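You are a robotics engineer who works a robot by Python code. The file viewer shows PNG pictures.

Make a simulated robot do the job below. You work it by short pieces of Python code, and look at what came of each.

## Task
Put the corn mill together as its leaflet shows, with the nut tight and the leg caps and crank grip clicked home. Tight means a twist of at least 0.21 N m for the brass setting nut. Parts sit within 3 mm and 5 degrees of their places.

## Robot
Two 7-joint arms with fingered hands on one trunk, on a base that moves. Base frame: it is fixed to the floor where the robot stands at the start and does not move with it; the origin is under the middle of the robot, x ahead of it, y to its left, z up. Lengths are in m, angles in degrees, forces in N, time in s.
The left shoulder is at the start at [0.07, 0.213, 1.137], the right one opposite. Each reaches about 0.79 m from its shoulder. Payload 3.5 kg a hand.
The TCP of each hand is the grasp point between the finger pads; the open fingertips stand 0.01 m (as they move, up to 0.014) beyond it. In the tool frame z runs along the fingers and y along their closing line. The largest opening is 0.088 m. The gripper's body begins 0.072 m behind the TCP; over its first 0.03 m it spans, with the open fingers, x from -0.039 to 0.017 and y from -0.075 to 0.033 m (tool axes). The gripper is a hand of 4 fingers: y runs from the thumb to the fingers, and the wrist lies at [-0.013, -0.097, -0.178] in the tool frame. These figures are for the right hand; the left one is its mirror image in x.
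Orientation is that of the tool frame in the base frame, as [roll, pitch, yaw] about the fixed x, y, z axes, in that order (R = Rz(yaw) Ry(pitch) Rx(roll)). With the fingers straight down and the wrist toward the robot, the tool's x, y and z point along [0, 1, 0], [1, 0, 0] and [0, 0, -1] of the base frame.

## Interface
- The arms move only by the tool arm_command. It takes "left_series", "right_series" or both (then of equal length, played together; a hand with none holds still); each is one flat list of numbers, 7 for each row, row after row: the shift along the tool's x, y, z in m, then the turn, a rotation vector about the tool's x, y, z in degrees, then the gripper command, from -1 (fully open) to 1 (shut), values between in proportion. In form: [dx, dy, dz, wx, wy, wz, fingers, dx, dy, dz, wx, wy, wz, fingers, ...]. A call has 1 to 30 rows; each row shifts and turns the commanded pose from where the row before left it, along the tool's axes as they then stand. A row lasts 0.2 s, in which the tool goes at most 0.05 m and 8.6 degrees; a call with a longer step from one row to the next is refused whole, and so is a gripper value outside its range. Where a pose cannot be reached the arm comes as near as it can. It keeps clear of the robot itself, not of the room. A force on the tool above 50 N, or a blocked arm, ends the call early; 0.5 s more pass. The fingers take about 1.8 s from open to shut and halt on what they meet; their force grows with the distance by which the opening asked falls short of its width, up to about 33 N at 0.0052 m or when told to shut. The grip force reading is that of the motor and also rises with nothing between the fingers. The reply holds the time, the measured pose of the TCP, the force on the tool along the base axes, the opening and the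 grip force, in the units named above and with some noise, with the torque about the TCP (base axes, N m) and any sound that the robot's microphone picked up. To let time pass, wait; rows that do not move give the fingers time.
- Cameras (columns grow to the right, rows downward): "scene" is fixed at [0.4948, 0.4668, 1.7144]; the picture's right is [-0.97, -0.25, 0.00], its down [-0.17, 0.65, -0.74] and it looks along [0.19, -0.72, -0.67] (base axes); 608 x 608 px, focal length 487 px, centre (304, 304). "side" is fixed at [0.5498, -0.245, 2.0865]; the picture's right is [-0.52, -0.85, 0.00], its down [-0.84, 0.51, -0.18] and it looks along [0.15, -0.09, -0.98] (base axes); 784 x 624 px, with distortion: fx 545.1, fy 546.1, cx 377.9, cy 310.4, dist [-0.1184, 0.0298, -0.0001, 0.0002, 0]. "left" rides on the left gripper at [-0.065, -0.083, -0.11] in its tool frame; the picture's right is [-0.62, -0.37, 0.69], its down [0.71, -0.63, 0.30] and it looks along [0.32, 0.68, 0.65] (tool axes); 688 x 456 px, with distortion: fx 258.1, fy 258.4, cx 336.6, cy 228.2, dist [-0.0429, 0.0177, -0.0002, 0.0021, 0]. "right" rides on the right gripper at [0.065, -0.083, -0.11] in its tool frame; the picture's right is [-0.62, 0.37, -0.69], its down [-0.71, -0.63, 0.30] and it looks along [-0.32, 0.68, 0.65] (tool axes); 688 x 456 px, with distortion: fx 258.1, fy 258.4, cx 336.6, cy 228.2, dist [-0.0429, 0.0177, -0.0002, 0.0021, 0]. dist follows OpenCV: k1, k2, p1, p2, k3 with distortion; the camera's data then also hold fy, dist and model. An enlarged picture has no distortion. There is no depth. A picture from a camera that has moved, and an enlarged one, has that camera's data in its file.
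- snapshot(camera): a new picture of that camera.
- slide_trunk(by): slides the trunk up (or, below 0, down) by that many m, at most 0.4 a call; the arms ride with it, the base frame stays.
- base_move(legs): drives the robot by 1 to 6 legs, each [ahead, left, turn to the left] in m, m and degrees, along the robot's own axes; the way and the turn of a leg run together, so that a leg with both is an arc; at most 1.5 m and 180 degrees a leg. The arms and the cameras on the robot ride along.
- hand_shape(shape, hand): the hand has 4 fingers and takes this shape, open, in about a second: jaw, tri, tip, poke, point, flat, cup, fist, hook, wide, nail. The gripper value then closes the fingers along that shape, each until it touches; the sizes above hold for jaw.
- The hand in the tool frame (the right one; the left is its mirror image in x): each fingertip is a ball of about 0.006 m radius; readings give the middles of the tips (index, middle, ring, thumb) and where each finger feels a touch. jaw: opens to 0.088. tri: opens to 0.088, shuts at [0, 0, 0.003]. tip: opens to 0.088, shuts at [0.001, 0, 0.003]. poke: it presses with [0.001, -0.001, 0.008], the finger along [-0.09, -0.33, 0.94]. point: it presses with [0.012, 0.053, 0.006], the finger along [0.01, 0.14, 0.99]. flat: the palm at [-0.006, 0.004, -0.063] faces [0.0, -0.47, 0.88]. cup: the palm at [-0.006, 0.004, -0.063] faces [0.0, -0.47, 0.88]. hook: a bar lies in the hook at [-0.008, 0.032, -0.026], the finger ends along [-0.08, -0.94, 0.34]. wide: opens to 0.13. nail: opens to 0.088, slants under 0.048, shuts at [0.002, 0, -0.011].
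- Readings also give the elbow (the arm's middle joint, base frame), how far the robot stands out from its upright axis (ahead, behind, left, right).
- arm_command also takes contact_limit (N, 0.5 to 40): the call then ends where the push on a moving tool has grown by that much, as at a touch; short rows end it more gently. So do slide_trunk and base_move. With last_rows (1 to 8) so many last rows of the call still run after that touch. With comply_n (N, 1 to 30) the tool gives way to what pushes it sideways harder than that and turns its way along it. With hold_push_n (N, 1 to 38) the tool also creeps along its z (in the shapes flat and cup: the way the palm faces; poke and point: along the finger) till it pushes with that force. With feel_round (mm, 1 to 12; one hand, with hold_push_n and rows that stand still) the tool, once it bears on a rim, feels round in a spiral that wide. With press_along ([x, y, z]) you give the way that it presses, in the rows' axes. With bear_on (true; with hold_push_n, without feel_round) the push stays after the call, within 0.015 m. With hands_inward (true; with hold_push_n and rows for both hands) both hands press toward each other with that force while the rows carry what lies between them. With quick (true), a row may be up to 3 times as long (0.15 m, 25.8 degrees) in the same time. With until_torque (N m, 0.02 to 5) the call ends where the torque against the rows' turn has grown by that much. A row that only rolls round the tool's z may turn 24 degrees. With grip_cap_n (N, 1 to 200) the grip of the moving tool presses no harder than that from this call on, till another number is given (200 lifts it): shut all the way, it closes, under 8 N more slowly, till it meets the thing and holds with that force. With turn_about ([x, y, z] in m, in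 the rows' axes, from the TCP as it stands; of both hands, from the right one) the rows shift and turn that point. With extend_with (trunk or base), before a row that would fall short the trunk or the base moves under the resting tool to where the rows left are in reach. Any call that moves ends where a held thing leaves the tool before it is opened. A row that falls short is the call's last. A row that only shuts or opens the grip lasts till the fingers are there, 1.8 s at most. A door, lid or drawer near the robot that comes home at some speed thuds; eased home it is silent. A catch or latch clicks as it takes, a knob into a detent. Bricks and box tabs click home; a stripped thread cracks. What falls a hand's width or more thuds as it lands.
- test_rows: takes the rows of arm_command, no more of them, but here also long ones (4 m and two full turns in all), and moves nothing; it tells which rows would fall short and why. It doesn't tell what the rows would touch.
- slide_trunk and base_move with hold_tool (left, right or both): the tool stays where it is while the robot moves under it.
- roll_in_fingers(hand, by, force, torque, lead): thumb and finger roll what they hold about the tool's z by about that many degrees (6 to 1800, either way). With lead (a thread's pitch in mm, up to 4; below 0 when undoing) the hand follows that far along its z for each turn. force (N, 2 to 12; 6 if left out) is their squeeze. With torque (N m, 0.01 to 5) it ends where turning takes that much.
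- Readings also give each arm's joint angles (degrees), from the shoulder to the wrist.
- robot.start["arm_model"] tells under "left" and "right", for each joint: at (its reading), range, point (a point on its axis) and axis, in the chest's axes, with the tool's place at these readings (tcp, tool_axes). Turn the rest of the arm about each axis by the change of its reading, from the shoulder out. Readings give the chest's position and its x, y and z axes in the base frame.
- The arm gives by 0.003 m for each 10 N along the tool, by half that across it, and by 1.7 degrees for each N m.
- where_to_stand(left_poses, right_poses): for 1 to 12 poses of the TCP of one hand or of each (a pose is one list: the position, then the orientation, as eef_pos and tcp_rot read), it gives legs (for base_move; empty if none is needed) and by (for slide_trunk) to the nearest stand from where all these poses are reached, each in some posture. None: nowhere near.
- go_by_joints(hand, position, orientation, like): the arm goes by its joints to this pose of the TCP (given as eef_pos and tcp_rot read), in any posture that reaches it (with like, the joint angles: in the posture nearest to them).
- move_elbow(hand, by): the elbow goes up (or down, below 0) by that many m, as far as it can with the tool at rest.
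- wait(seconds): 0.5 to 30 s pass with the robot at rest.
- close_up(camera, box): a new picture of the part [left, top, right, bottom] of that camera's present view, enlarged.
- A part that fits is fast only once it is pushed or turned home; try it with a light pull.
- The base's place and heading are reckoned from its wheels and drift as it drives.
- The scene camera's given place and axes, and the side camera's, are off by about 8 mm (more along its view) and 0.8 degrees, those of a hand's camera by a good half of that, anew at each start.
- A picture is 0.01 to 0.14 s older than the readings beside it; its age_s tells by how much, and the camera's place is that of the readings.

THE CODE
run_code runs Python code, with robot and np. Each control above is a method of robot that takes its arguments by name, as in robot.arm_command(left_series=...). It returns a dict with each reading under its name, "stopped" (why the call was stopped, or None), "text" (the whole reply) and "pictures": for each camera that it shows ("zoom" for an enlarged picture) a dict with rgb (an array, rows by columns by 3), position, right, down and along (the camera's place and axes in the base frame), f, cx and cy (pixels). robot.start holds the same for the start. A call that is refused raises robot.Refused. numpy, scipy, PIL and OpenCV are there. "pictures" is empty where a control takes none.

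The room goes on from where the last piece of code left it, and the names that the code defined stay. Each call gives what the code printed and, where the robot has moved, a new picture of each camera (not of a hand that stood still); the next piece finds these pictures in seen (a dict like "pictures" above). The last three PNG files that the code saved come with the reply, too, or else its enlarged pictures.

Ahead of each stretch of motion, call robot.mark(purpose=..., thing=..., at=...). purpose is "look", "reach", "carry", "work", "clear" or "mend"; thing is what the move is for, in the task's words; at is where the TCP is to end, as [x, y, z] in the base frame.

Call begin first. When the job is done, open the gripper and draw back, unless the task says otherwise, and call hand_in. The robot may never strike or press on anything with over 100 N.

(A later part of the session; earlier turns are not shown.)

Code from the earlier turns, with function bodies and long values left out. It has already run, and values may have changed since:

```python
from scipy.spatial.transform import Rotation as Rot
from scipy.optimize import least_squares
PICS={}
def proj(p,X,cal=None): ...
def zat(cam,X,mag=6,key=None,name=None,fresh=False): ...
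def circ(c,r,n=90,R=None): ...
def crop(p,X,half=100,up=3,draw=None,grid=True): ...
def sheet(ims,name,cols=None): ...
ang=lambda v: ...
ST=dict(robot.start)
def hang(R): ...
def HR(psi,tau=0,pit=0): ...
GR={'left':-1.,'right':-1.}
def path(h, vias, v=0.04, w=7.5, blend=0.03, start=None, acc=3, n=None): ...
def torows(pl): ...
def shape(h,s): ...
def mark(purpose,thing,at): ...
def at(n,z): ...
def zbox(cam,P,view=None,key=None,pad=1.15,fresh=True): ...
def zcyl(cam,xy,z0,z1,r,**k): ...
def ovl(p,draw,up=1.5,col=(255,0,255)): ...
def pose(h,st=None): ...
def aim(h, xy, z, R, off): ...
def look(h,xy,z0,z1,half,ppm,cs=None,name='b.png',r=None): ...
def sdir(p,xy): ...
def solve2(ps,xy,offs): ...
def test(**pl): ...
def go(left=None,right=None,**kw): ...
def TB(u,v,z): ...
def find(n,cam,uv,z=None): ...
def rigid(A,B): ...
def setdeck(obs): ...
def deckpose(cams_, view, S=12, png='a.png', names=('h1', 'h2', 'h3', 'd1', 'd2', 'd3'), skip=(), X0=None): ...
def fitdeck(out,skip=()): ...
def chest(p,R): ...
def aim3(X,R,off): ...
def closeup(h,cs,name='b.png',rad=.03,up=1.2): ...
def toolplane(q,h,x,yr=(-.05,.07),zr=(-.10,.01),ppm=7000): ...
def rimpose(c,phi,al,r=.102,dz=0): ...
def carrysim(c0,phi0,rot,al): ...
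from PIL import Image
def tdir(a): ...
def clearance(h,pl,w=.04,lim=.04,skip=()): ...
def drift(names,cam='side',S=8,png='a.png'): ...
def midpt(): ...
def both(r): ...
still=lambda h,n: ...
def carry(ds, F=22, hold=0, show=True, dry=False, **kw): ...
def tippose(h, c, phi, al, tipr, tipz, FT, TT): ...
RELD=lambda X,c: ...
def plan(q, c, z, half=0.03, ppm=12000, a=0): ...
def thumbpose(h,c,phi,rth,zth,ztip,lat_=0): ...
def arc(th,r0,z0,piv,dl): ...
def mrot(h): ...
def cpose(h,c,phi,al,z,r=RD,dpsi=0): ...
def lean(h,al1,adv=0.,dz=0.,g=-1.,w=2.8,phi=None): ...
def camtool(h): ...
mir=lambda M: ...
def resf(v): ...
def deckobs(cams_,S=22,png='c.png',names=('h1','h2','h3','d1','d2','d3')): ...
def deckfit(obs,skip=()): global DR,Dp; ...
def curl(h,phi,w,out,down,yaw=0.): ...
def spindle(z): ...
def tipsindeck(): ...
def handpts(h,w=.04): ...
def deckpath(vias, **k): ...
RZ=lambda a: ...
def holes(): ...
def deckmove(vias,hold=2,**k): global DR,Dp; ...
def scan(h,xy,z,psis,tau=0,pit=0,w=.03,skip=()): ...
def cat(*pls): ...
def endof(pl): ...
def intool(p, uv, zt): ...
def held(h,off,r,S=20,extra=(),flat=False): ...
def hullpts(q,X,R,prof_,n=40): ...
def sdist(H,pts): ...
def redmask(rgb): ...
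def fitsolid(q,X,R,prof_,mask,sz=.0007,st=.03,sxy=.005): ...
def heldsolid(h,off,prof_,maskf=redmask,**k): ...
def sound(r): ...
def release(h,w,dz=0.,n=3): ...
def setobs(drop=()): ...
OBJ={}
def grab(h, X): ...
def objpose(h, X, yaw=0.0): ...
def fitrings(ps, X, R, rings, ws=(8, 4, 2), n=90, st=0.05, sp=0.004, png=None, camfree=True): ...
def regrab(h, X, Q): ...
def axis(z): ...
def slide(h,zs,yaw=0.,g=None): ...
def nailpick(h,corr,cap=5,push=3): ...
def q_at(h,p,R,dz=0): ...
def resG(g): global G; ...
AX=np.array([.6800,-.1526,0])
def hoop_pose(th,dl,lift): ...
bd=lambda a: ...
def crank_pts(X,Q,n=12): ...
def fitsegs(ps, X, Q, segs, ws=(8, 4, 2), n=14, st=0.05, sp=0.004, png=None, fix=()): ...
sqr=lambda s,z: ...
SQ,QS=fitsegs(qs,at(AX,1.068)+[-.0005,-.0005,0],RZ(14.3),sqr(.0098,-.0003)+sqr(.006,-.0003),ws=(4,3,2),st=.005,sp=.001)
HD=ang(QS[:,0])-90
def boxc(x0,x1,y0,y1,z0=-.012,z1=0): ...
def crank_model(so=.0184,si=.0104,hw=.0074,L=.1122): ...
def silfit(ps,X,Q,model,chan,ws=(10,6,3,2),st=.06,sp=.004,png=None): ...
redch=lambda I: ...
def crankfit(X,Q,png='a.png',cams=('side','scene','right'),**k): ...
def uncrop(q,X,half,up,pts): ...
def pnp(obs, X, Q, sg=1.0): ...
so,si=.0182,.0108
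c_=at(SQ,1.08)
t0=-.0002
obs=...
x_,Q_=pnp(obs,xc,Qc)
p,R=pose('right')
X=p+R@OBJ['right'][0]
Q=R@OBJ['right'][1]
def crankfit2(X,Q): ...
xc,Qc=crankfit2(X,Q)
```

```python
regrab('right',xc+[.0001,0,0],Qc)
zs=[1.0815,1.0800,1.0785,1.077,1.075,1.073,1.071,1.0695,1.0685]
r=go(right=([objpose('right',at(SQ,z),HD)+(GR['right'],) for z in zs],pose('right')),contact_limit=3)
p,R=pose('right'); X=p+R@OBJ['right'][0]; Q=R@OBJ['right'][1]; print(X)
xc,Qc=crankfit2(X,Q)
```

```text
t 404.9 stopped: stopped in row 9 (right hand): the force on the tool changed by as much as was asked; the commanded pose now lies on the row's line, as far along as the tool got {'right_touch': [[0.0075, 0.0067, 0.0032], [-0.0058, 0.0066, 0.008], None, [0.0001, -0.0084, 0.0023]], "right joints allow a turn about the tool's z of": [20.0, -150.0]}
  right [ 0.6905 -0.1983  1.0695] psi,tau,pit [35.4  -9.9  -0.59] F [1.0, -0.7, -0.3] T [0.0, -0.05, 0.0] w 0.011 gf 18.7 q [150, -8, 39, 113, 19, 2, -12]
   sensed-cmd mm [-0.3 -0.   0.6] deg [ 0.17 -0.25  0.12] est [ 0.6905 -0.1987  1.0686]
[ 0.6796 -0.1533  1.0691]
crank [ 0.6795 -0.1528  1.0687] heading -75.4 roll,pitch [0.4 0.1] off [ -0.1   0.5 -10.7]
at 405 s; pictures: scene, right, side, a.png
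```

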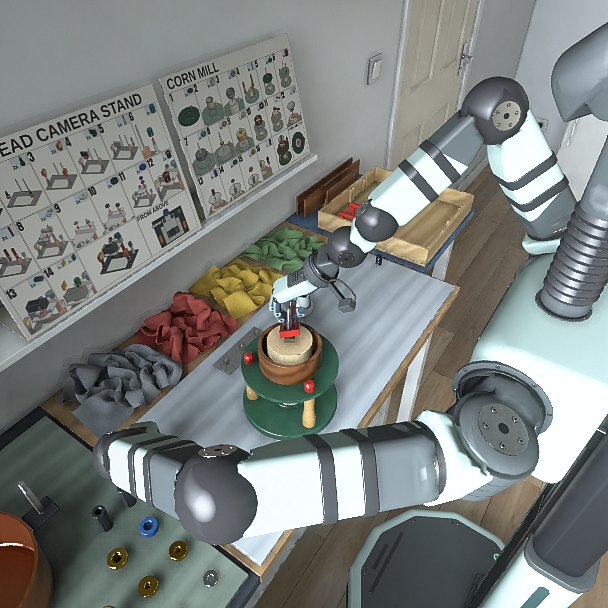

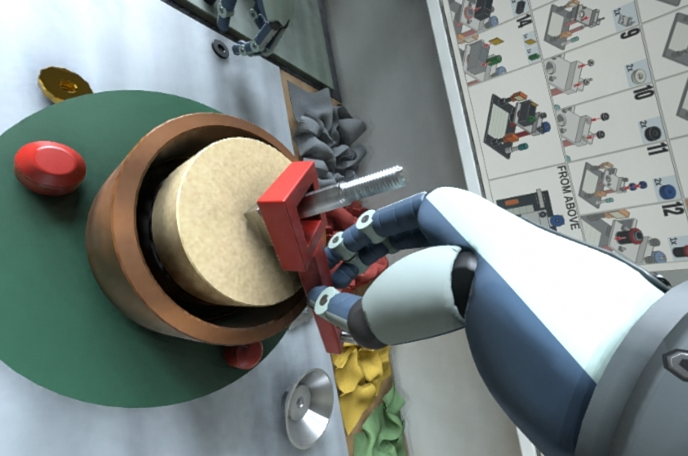

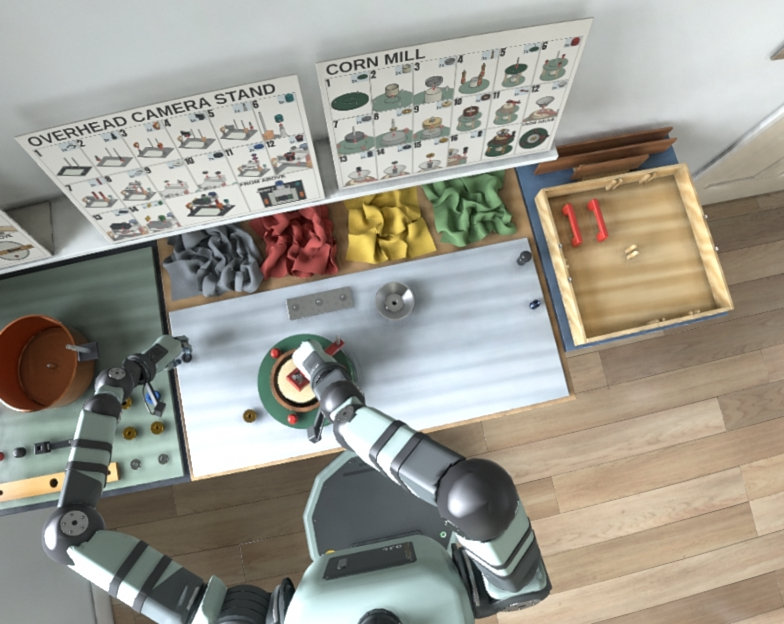

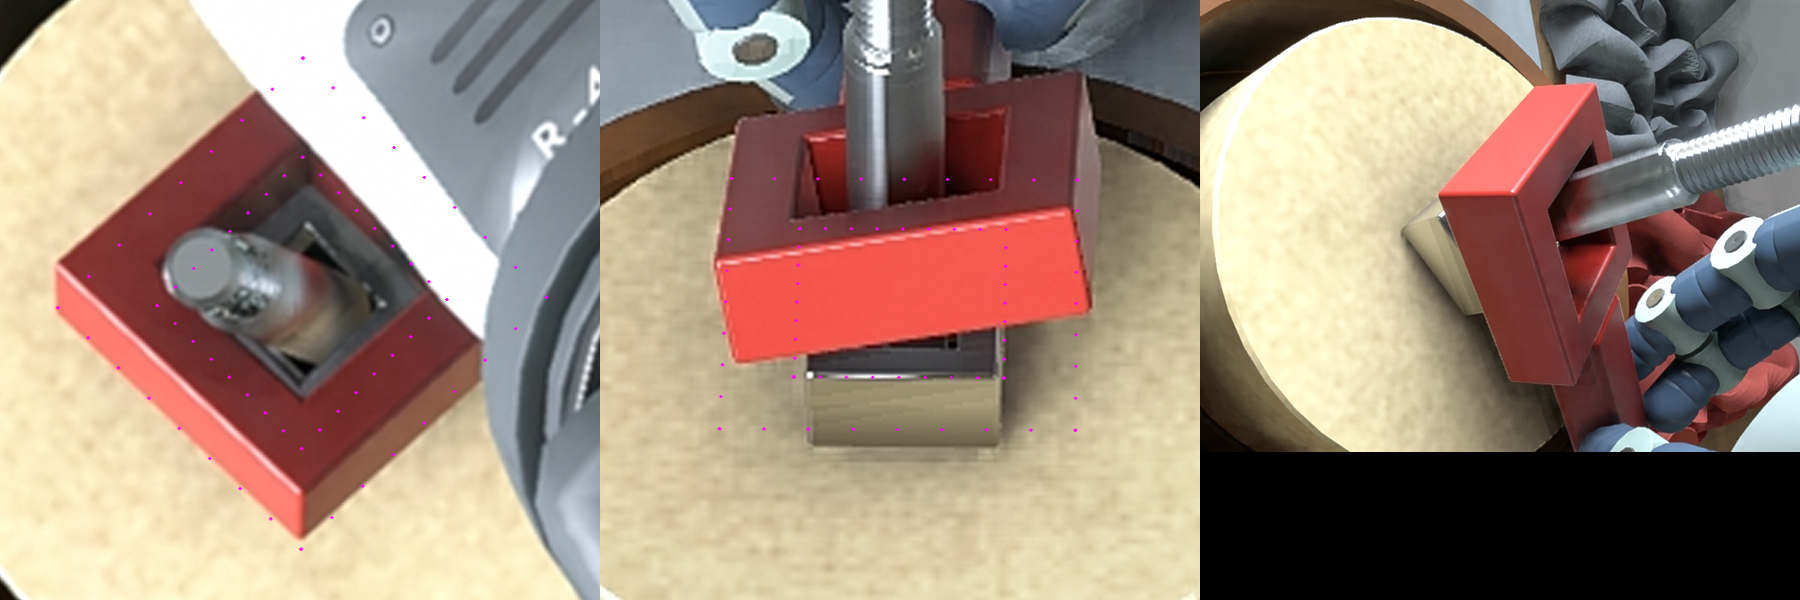

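```python
c_=xc.copy()
q1,q2,q3=PICS['k_side'],PICS['k_scene'],PICS['k_right']
obs=[(q1,[(-so,so,t0),(-so,-so,t0),(-si,si,t0),(-si,-si,t0),(si,si,t0),(-so,so,-.0118),(-so,-so,-.0118)],uncrop(q1,c_,100,3,[(56,262),(302,490),(158,266),(303,399),(306,148),(56,310),(301,538)])),
(q2,[(so,so,t0),(so,-so,t0),(-so,so,t0),(-so,-so,t0),(si,si,t0),(si,-si,t0),(-si,si,t0),(-si,-si,t0),(-so,so,-.0118),(-so,-so,-.0118)],uncrop(q2,c_,100,3,[(139,120),(481,73),(117,263),(471,210),(203,137),(411,107),(191,220),(402,189),(135,361),(489,310)])),
(q3,[(-so,so,t0),(-so,-so,t0),(so,-so,t0),(-si,-si,t0),(-si,si,t0),(si,-si,t0),(-so,-so,-.0118),(so,-so,-.0118),(-so,so,-.0118)],[(438,84),(359,195),(418,385),(391,207),(441,135),(424,320),(283,195),(352,382),(377,86)])]
xk,Qk=pnp(obs,xc+[0,0,.013],Qc@Rot.from_euler('y',20,degrees=True).as_matrix())
print(xk.round(4),'heading',round(ang(Qk[:,0]),1),'roll,pitch',np.degrees([Qk[2,1],Qk[2,0]]).round(1))
toS=lambda P:((np.atleast_2d(P)-SQ)@RZ(HD)*1000).round(1)
print('hole bottom corners',toS(xk+np.array([(.0105,.0105,-.012),(.0105,-.0105,-.012),(-.0105,.0105,-.012),(-.0105,-.0105,-.012)])@Qk.T))
print('bar bottom',toS(xk+np.array([(a,0,-.012) for a in(.03,.04,.045,.055,.06,.112)])@Qk.T))
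p,R=pose('right'); print('touch in crank',[(((p+R@t-xk)@Qk)*1000).round(1) for t in ST['right_touch'] if t])
qs=[zat('side',at(SQ,1.06)+bd(HD)*.04,6,'k2_side',fresh=True),zcyl('left',SQ,1.0,1.14,.12,key='k2_left'),zbox('right',crank_pts(xk,Qk),key='k2_right')]
sheet([ovl(q,[crank_pts(xk,Qk)],1) for q in qs],'a.png',2)
```

```text
res 0.73 4.5 [-2.3  3. ]
[ 0.6804 -0.1567  1.085 ] heading -76.8 roll,pitch [ -9.3 -21. ]
hole bottom corners [[  8.4   8.    1.1]
 [  9.3 -12.8   4.5]
 [-11.1   8.3   8.8]
 [-10.2 -12.4  12.2]]
bar bottom [[ 27.   -2.7  -4.3]
 [ 36.3  -2.9  -8. ]
 [ 41.   -3.   -9.8]
 [ 50.3  -3.2 -13.5]
 [ 54.9  -3.3 -15.3]
 [103.3  -4.2 -34.4]]
touch in crank [array([41.1,  7.7, -4.9]), array([55. ,  7.6, -2. ]), array([47.6, -7.7, -2.7])]
at 405 s; pictures: a.png
```

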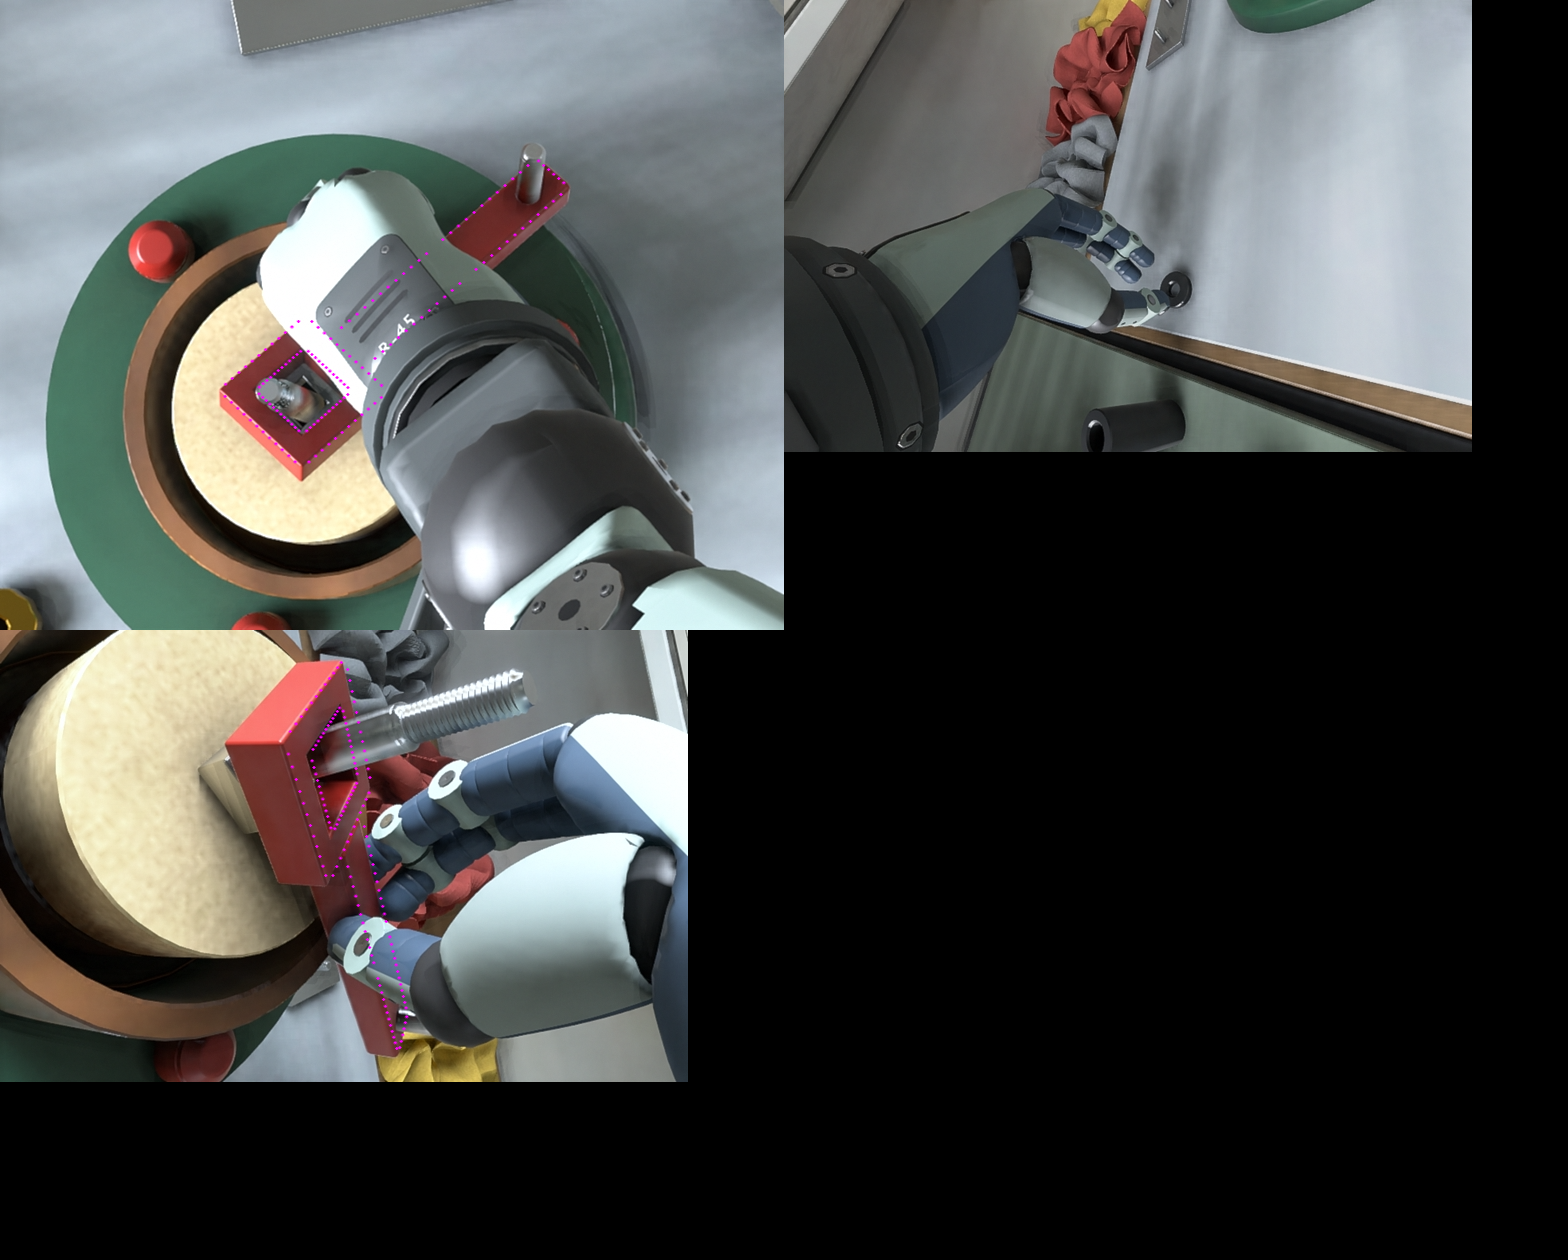

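```python
regrab('right',xk,Qk); CN=np.array([.0105,.0105,-.012])
def corner_pose(cx,cy,cz,pitch,roll,hd=None):
    Qq=RZ(HD if hd is None else hd)@Rot.from_euler('YX',[-pitch,roll],degrees=True).as_matrix()
    Xq=SQ+RZ(HD)@np.array([cx,cy,cz])/1000-Qq@CN; lp,lR=OBJ['right']; Rt_=Qq@lR.T
    return Xq-Rt_@lp,Rt_
def crankfit3(ws=(6,4,2),X=None,Q=None):
    p,R=pose('right')
    if X is None: X=p+R@OBJ['right'][0]; Q=R@OBJ['right'][1]
    qs=[zat('side',X+Q[:,0]*.04,6,'k_side',fresh=True),zat('scene',X+Q[:,0]*.01,6,'k_scene',fresh=True)]
    segs=sqr(.0182,-.0002)+sqr(.0108,-.0002)+[((.085,.0072,-.0002),(.112,.0072,-.0002)),((.112,.0072,-.0002),(.112,-.0072,-.0002)),((-so,so,-.0118),(-so,-so,-.0118))]
    x,Qq=fitsegs(qs,X,Q,segs,ws=ws,st=.03,sp=.002,n=10)
    print('crank',x.round(4),'heading',round(ang(Qq[:,0]),1),'roll,pitch',np.degrees([Qq[2,1],Qq[2,0]]).round(1))
    print(' hole bottom corners',toS(x+np.array([(.0105,.0105,-.012),(.0105,-.0105,-.012),(-.0105,.0105,-.012),(-.0105,-.0105,-.012)])@Qq.T).tolist())
    ln=lambda S:np.array([np.array(a)+(np.array(b)-np.array(a))*t for a,b in S for t in np.linspace(0,1,9)])
    D_=[(x+ln(segs)@Qq.T,(0,255,255)),(SQ+ln(sqr(.00985,0)+sqr(.00985,-.0098))@RZ(HD).T,(255,255,0))]
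    qr=zbox('right',circ(at(SQ,1.075),.034,12),key='k_right')
    sheet([crop(qs[0],x,100,3,D_,grid=False),crop(qs[1],x-[0,0,.005],100,3,D_,grid=False),qr['rgb'][:,44:644]],'a.png',3); return x,Qq
mark('mend','crank',corner_pose(10.5,10.5,-9.8,0,0)[0])
pl=path('right',[corner_pose(9,8.7,2.5,-19,-8.5),corner_pose(11.4,11.3,1.5,-11,-5)],v=.003,w=2.5,acc=1); print(len(pl[0]),hang(pl[0][-1][1]))
r=go(right=pl,contact_limit=3)
xc,Qc=crankfit3()
```

```text
5 [ 35.35 -20.54  -4.83]
t 406.2 stopped: None {'right_touch': [[0.0083, 0.0077, 0.0037], [-0.0059, 0.0085, 0.0079], None, [-0.0003, -0.0076, 0.0022]], "right joints allow a turn about the tool's z of": [10.0, -120.0]}
  right [ 0.693  -0.2011  1.0773] psi,tau,pit [ 35.54 -20.37  -4.69] F [0.3, -0.6, -1.8] T [-0.02, 0.02, 0.01] w 0.0104 gf 17.6 q [150, -11, 46, 115, 33, 9, -10]
   sensed-cmd mm [-0.4 -1.4  1. ] deg [0.16 0.2  0.06] est [ 0.6938 -0.2007  1.0756]
crank [ 0.6828 -0.1571  1.0822] heading -75.6 roll,pitch [-6.5 -9. ]
 hole bottom corners [[12.7, 11.2, 0.2], [13.1, -9.7, 2.6], [-8.0, 11.1, 3.5], [-7.6, -9.7, 5.9]]
at 406 s; pictures: scene, right, side, a.png
```

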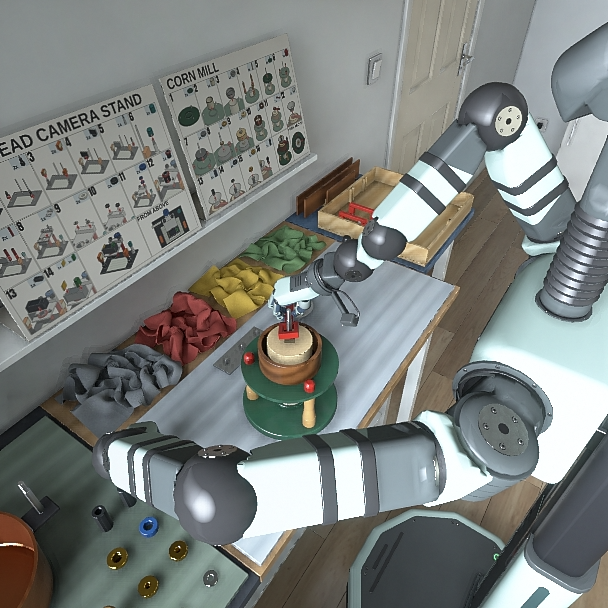

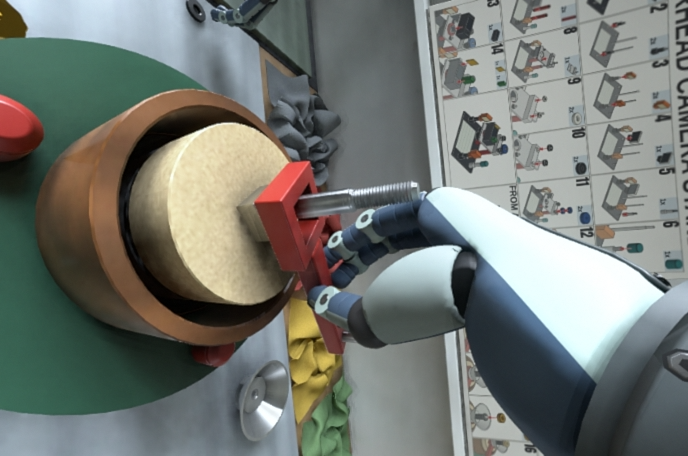

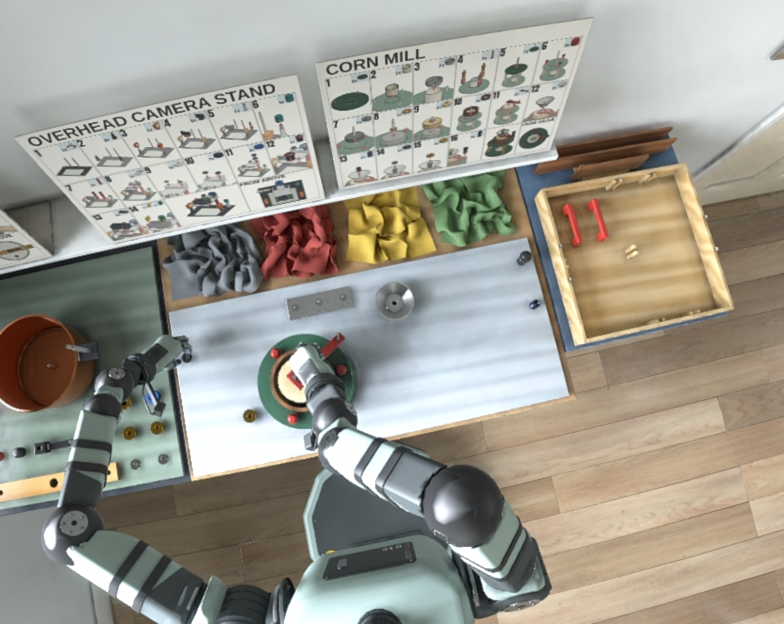

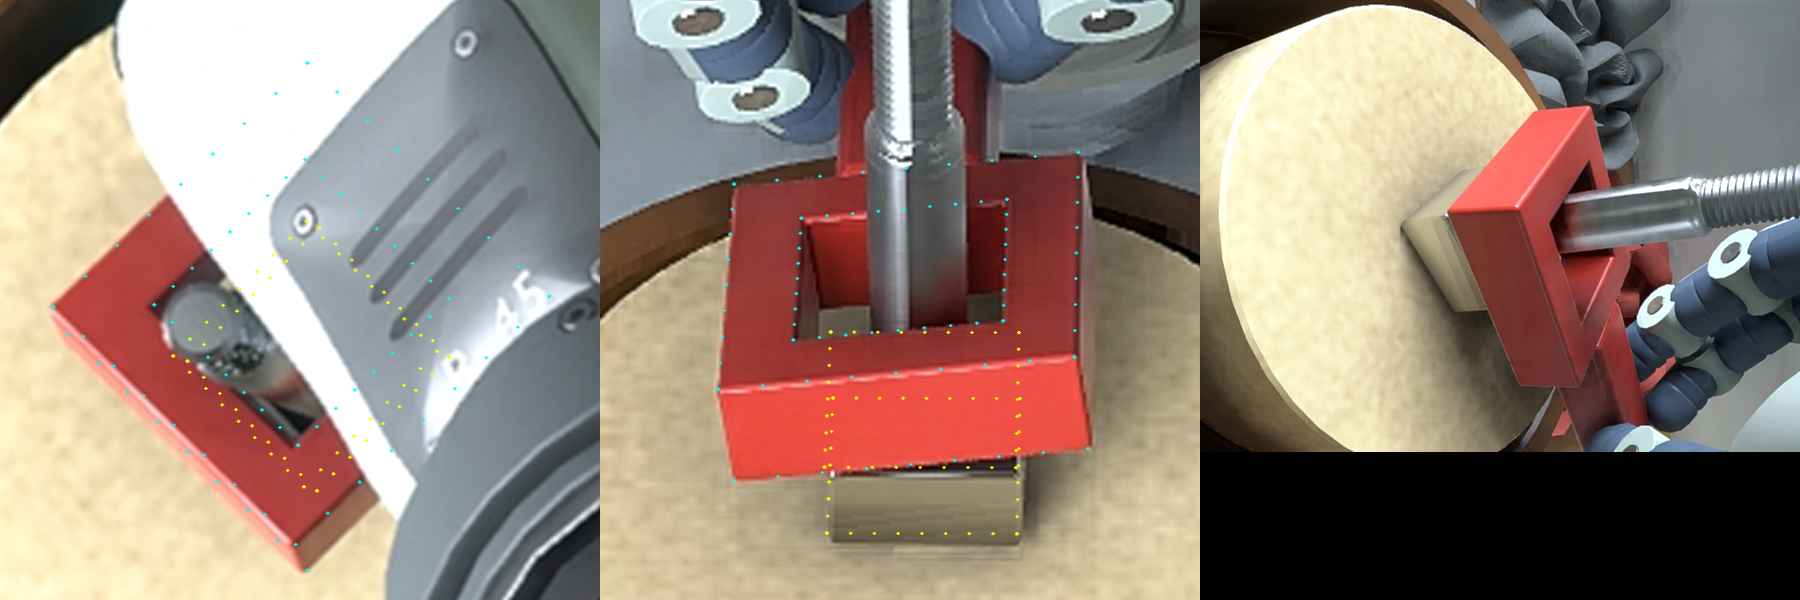

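```python
ln=lambda S,n=9:np.array([np.array(a)+(np.array(b)-np.array(a))*t for a,b in S for t in np.linspace(0,1,n)])
D_=[(SQ+ln(sqr(.00985,0)+sqr(.00985,-.0098)+sqr(.006,0))@RZ(HD).T,(255,255,0))]
qr=zbox('right',circ(at(SQ,1.065),.022,12),key='k_right2')
sheet([crop(PICS['sq_side'],SQ,60,5,D_,grid=False),crop(PICS['sq_scene'],SQ,60,5,D_,grid=False),ovl(qr,D_+[(xc+ln(sqr(so,t0)+sqr(so,-.0118))@Qc.T,(0,255,255))],1)],'a.png',3)
Image.open('a.png').crop((0,0,1990,600)).save('a.png')
```

```text
at 406 s; pictures: a.png
```

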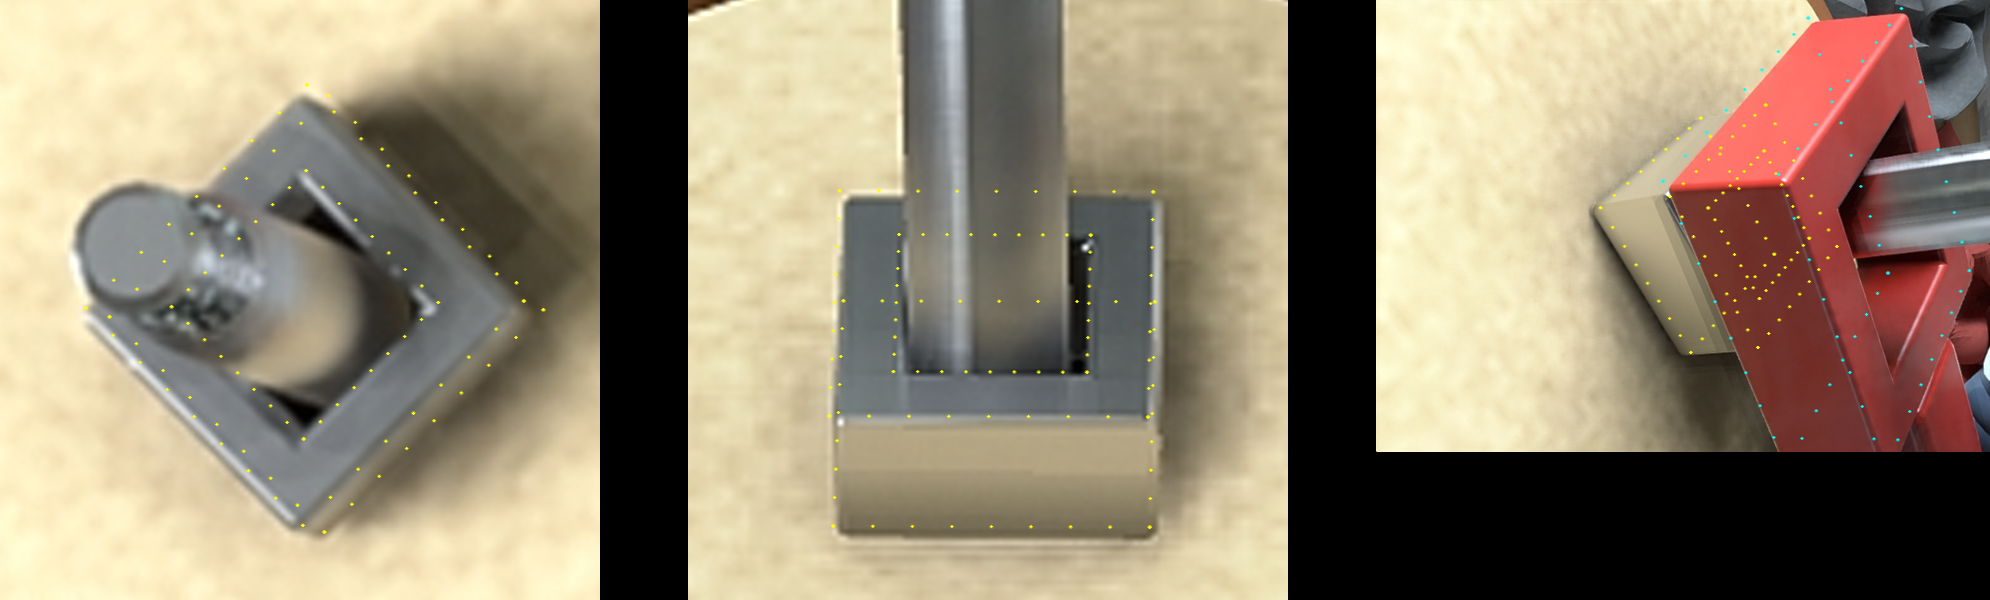

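```python
SQ=SQ+RZ(HD)@np.array([-.00045,-.0003,0]); regrab('right',xc,Qc)
pl=path('right',[corner_pose(12.3,11.4,-1.8,-10.5,-6),corner_pose(9.8,9.9,-2.0,-11,-5.5)],v=.0013,w=1.5,acc=1,blend=.001); print(len(pl[0]),hang(pl[0][-1][1]))
r=go(right=pl,contact_limit=3)
xc,Qc=crankfit3()
```

```text
5 [ 34.94 -18.54  -5.87]
t 407.8 stopped: None {'right_touch': [[0.0086, 0.0078, 0.003], [-0.0068, 0.007, 0.0086], None, [-0.0008, -0.0079, 0.0017]], "right joints allow a turn about the tool's z of": [10.0, -120.0]}
  right [ 0.69   -0.1982  1.0717] psi,tau,pit [ 34.96 -18.5   -5.88] F [0.0, 0.4, -1.7] T [-0.02, 0.01, -0.04] w 0.0099 gf 17.8 q [147, -9, 48, 116, 36, 12, -10]
   sensed-cmd mm [-0.2  0.3 -0.6] deg [ 0.05 -0.03  0.02] est [ 0.6911 -0.198   1.0718]
crank [ 0.6804 -0.1546  1.079 ] heading -76.0 roll,pitch [ -5.2 -11.1]
 hole bottom corners [[9.7, 9.9, -3.0], [9.9, -11.0, -1.1], [-10.9, 10.1, 1.0], [-10.7, -10.9, 2.9]]
at 408 s; pictures: scene, right, side, a.png
```

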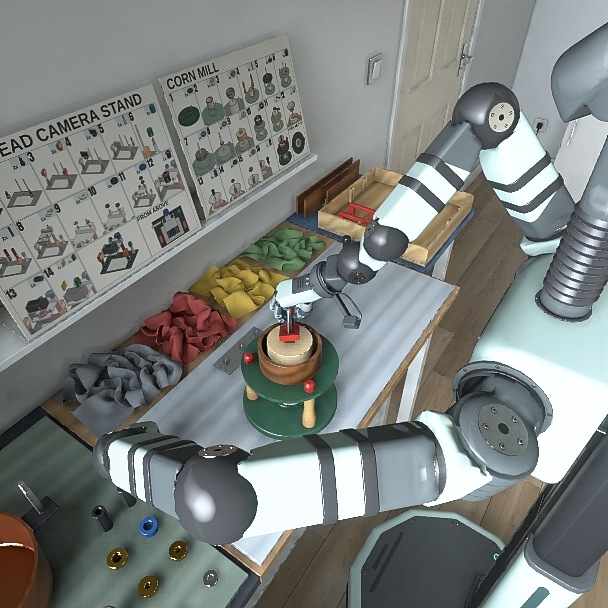

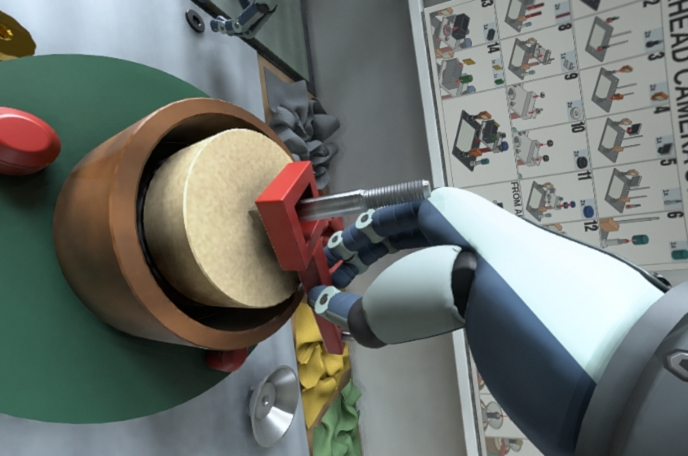

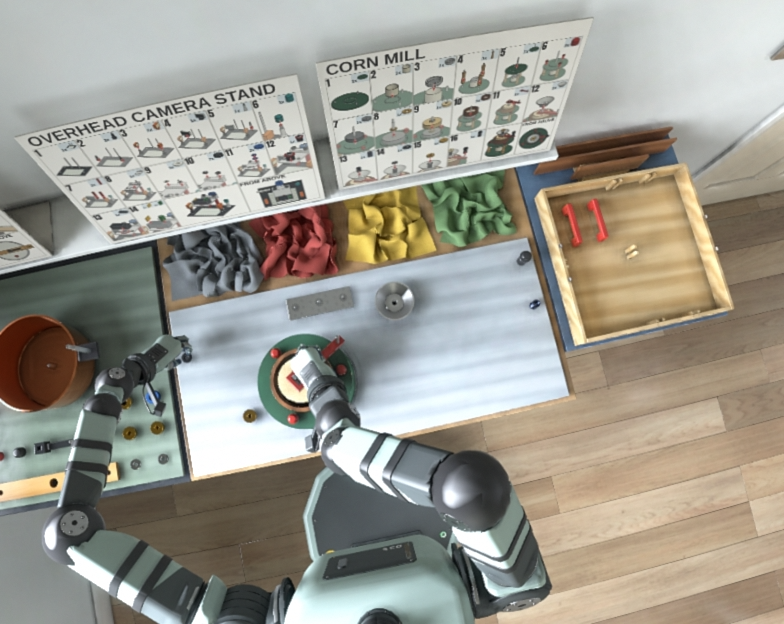

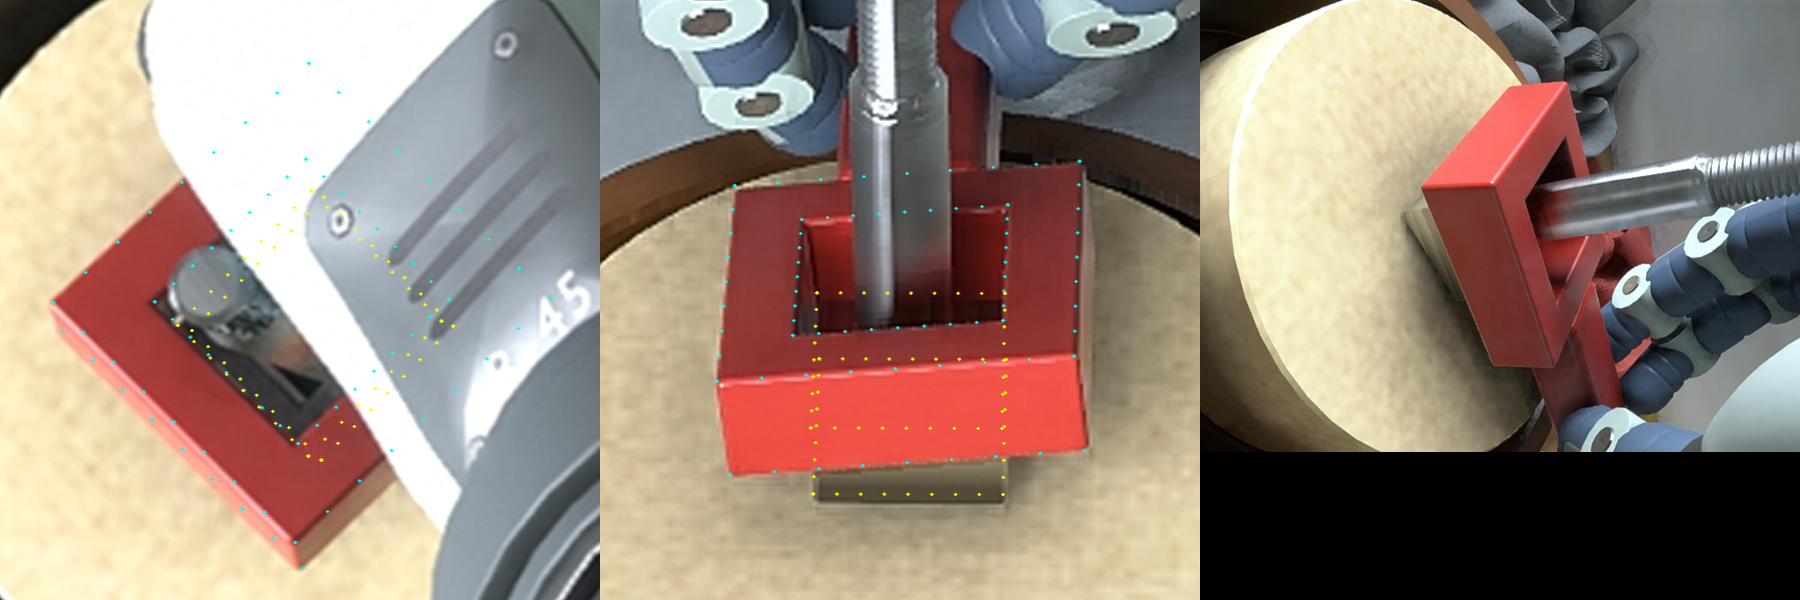

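```python
PK=np.array([-.001,-.001,.008]); RP=HR(-72,-10,-38)
FD=RP@np.array([.09,-.33,.94]); print('finger dir',FD.round(2))
ball=PK-np.array([.09,-.33,.94])*.006
tp=xc+Qc@np.array([-.0158,-.001,0]); print(tp)
pre=aim3(tp+[0,0,.006+.008],RP,ball)
pl=path('left',[(at('kwashO',1.0)+[-.03,-.01,0],HR(-52,-3,-10)),(pre+bd(80)*.06+[0,0,.025],RP),(pre,RP)],v=.04,blend=.04)
print(len(pl[0]),clearance('left',pl,w=.004),q_at('left',pre,RP))
# nearest approach of the two hands' sphere models
SL=handpts('left',.004); SR=handpts('right',.012); pR,RR=pose('right'); XR=pR+SR[:,:3]@RR.T
dm_=[(np.linalg.norm((P+SL[:,:3]@R_.T)[:,None]-XR[None],axis=2)-SL[:,3,None]-SR[None,:,3]).min() for P,R_,g in pl[0]]; print(np.round(dm_[-5:],3))
print(robot.test_rows(left_series=torows(pl))['text'])
```

```text
finger dir [-0.08 -0.32 -0.95]
[ 0.6757 -0.1398  1.0822]
12 {'spin': (-0.004, 12, 4), 'stack': (0.025, 12, 8), 'sq': (0.016, 12, 8), 'hoopm': (0.037, 12, 8)} [118, 64, 47, 120, -6, -22, -84]
[0.094 0.069 0.036 0.016 0.003]
every row is in reach
left fingertips at the last pose, as now bent (base frame): [[0.67, -0.151, 1.104], [0.684, -0.151, 1.102], [0.703, -0.105, 1.126], [0.674, -0.127, 1.086]]
at 408 s; pictures: scene, side
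```

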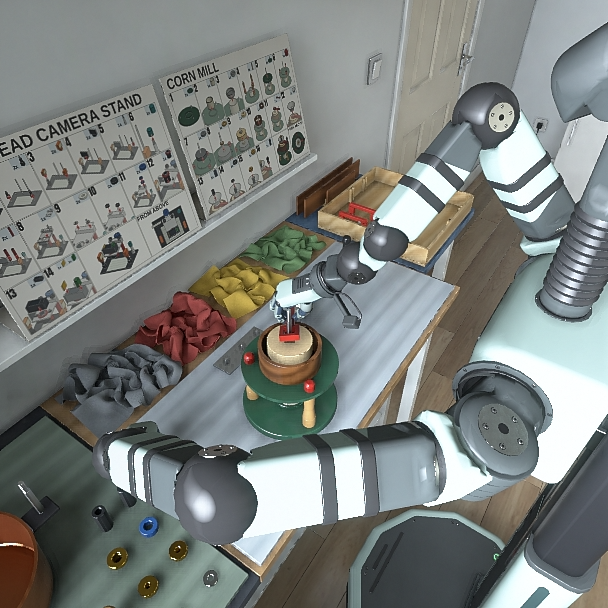

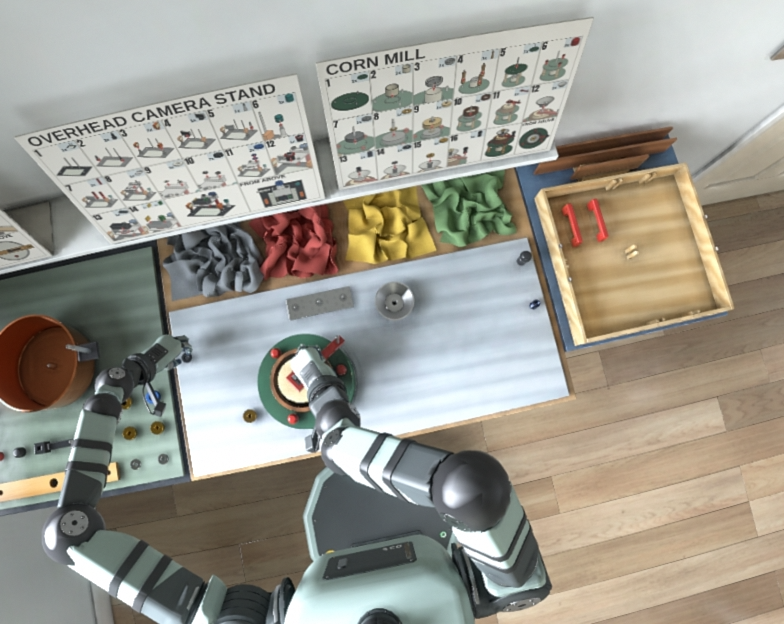

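```python
SLp=np.vstack([[(-.0015,.001,.0024,.006),(-.003,.006,-.011,.007),(-.004,.016,-.032,.009),(-.007,.022,-.065,.013),(.012,.02,-.03,.01),(.027,.02,-.03,.01),(.012,.022,-.065,.013),(0,-.036,-.04,.012)],handpts('left',.004)[-6:]])
for pit in(-38,-45,-52):
    RP=HR(-72,-10,pit); fin_=aim3(tp+[0,0,.006],RP,ball); XL=fin_+SLp[:,:3]@RP.T
    Dm=np.linalg.norm(XL[:,None]-XR[None],axis=2)-SLp[:,3,None]-SR[None,:,3]
    dsp=np.hypot(np.linalg.norm((XL-AX)[:,:2],axis=1),np.maximum(XL[:,2]-1.1325,0))-SLp[:,3]-.005
    print(pit,Dm.min().round(3),np.unravel_index(Dm.argmin(),Dm.shape),'spindle',dsp.min().round(4),'lowest',(XL[:,2]-SLp[:,3]).min().round(3),q_at('left',fin_,RP))
RP=HR(-72,-10,-50); pre=aim3(tp+[0,0,.006+.007]+bd(104)*.003,RP,ball)
pl=path('left',[(at('kwashO',1.0)+[-.03,-.01,0],HR(-54,-3,-14)),(pre+bd(80)*.06+[0,0,.02],RP),(pre,RP)],v=.04,w=8,blend=.04)
print(len(pl[0]),clearance('left',pl,w=.004))
mark('mend','crank',aim3(tp+[0,0,-.006],RP,ball))
shape('left','poke')
pl=([(a,b,GR['left']) for a,b,c in pl[0]],pl[1])
r=go(left=pl); print(r['left_fingertips'])
p,R=pose('left'); tb=p+R@np.array(r['left_fingertips'][0]); print('tip',toS(tb),'frame point',toS(tp))
qs=[zat('side',tp,6,'m_side',fresh=True),zat('scene',tp,6,'m_scene',fresh=True),zbox('right',circ(tp,.04,12)),zbox('left',circ(tp,.045,12))]
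sheet([crop(qs[0],tp,100,3,[(tb[None],(0,255,0)),(tp[None],(0,255,255))],grid=False),crop(qs[1],tp,100,3,[(tb[None],(0,255,0)),(tp[None],(0,255,255))],grid=False)]+[ovl(q,[(tb[None],(0,255,0)),(tp[None],(0,255,255))],1) for q in qs[2:]],'a.png',2)
```

```text
-38 0.009 (np.int64(4), np.int64(3)) spindle 0.0025 lowest 1.082 [117, 64, 47, 120, -6, -22, -85]
-45 0.013 (np.int64(4), np.int64(3)) spindle 0.0025 lowest 1.08 [111, 65, 47, 120, -15, -22, -87]
-52 0.018 (np.int64(4), np.int64(3)) spindle 0.0025 lowest 1.073 [105, 66, 47, 119, -24, -22, -90]
12 {'spin': (-0.001, 12, 4), 'stack': (0.023, 12, 8), 'sq': (0.014, 12, 8), 'hoopm': (0.035, 12, 8)}
left poke 0.0 [[-0.0013, 0.0061, 0.0042], [0.0075, -0.003, -0.0355], [0.0206, -0.0051, -0.0423], [-0.0089, 0.0, -0.0313]] None
t 412.9 stopped: None {"left joints allow a turn about the tool's z of": [140.0, -280.0]}
  left [ 0.6743 -0.1352  1.0978] psi,tau,pit [-60.4  -15.28 -49.28] F [-0.3, 0.5, 0.2] T [0.0, 0.02, -0.02] w 0.0 gf 0.1 q [110, 67, 44, 121, -22, -22, -89]
   sensed-cmd mm [-1.8 -0.9  1.4] deg [-0.24  0.03 -0.07] est [ 0.6757 -0.135   1.0965]
[[-0.0021, -0.0004, 0.003], [0.0083, -0.0026, -0.0391], [0.021, -0.0068, -0.0458], [-0.0052, -0.0028, -0.0339]]
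tip [[-17.   -2.   27.3]] frame point [[-13.7  -0.3  14.8]]
at 413 s; pictures: scene, left, side, a.png
```

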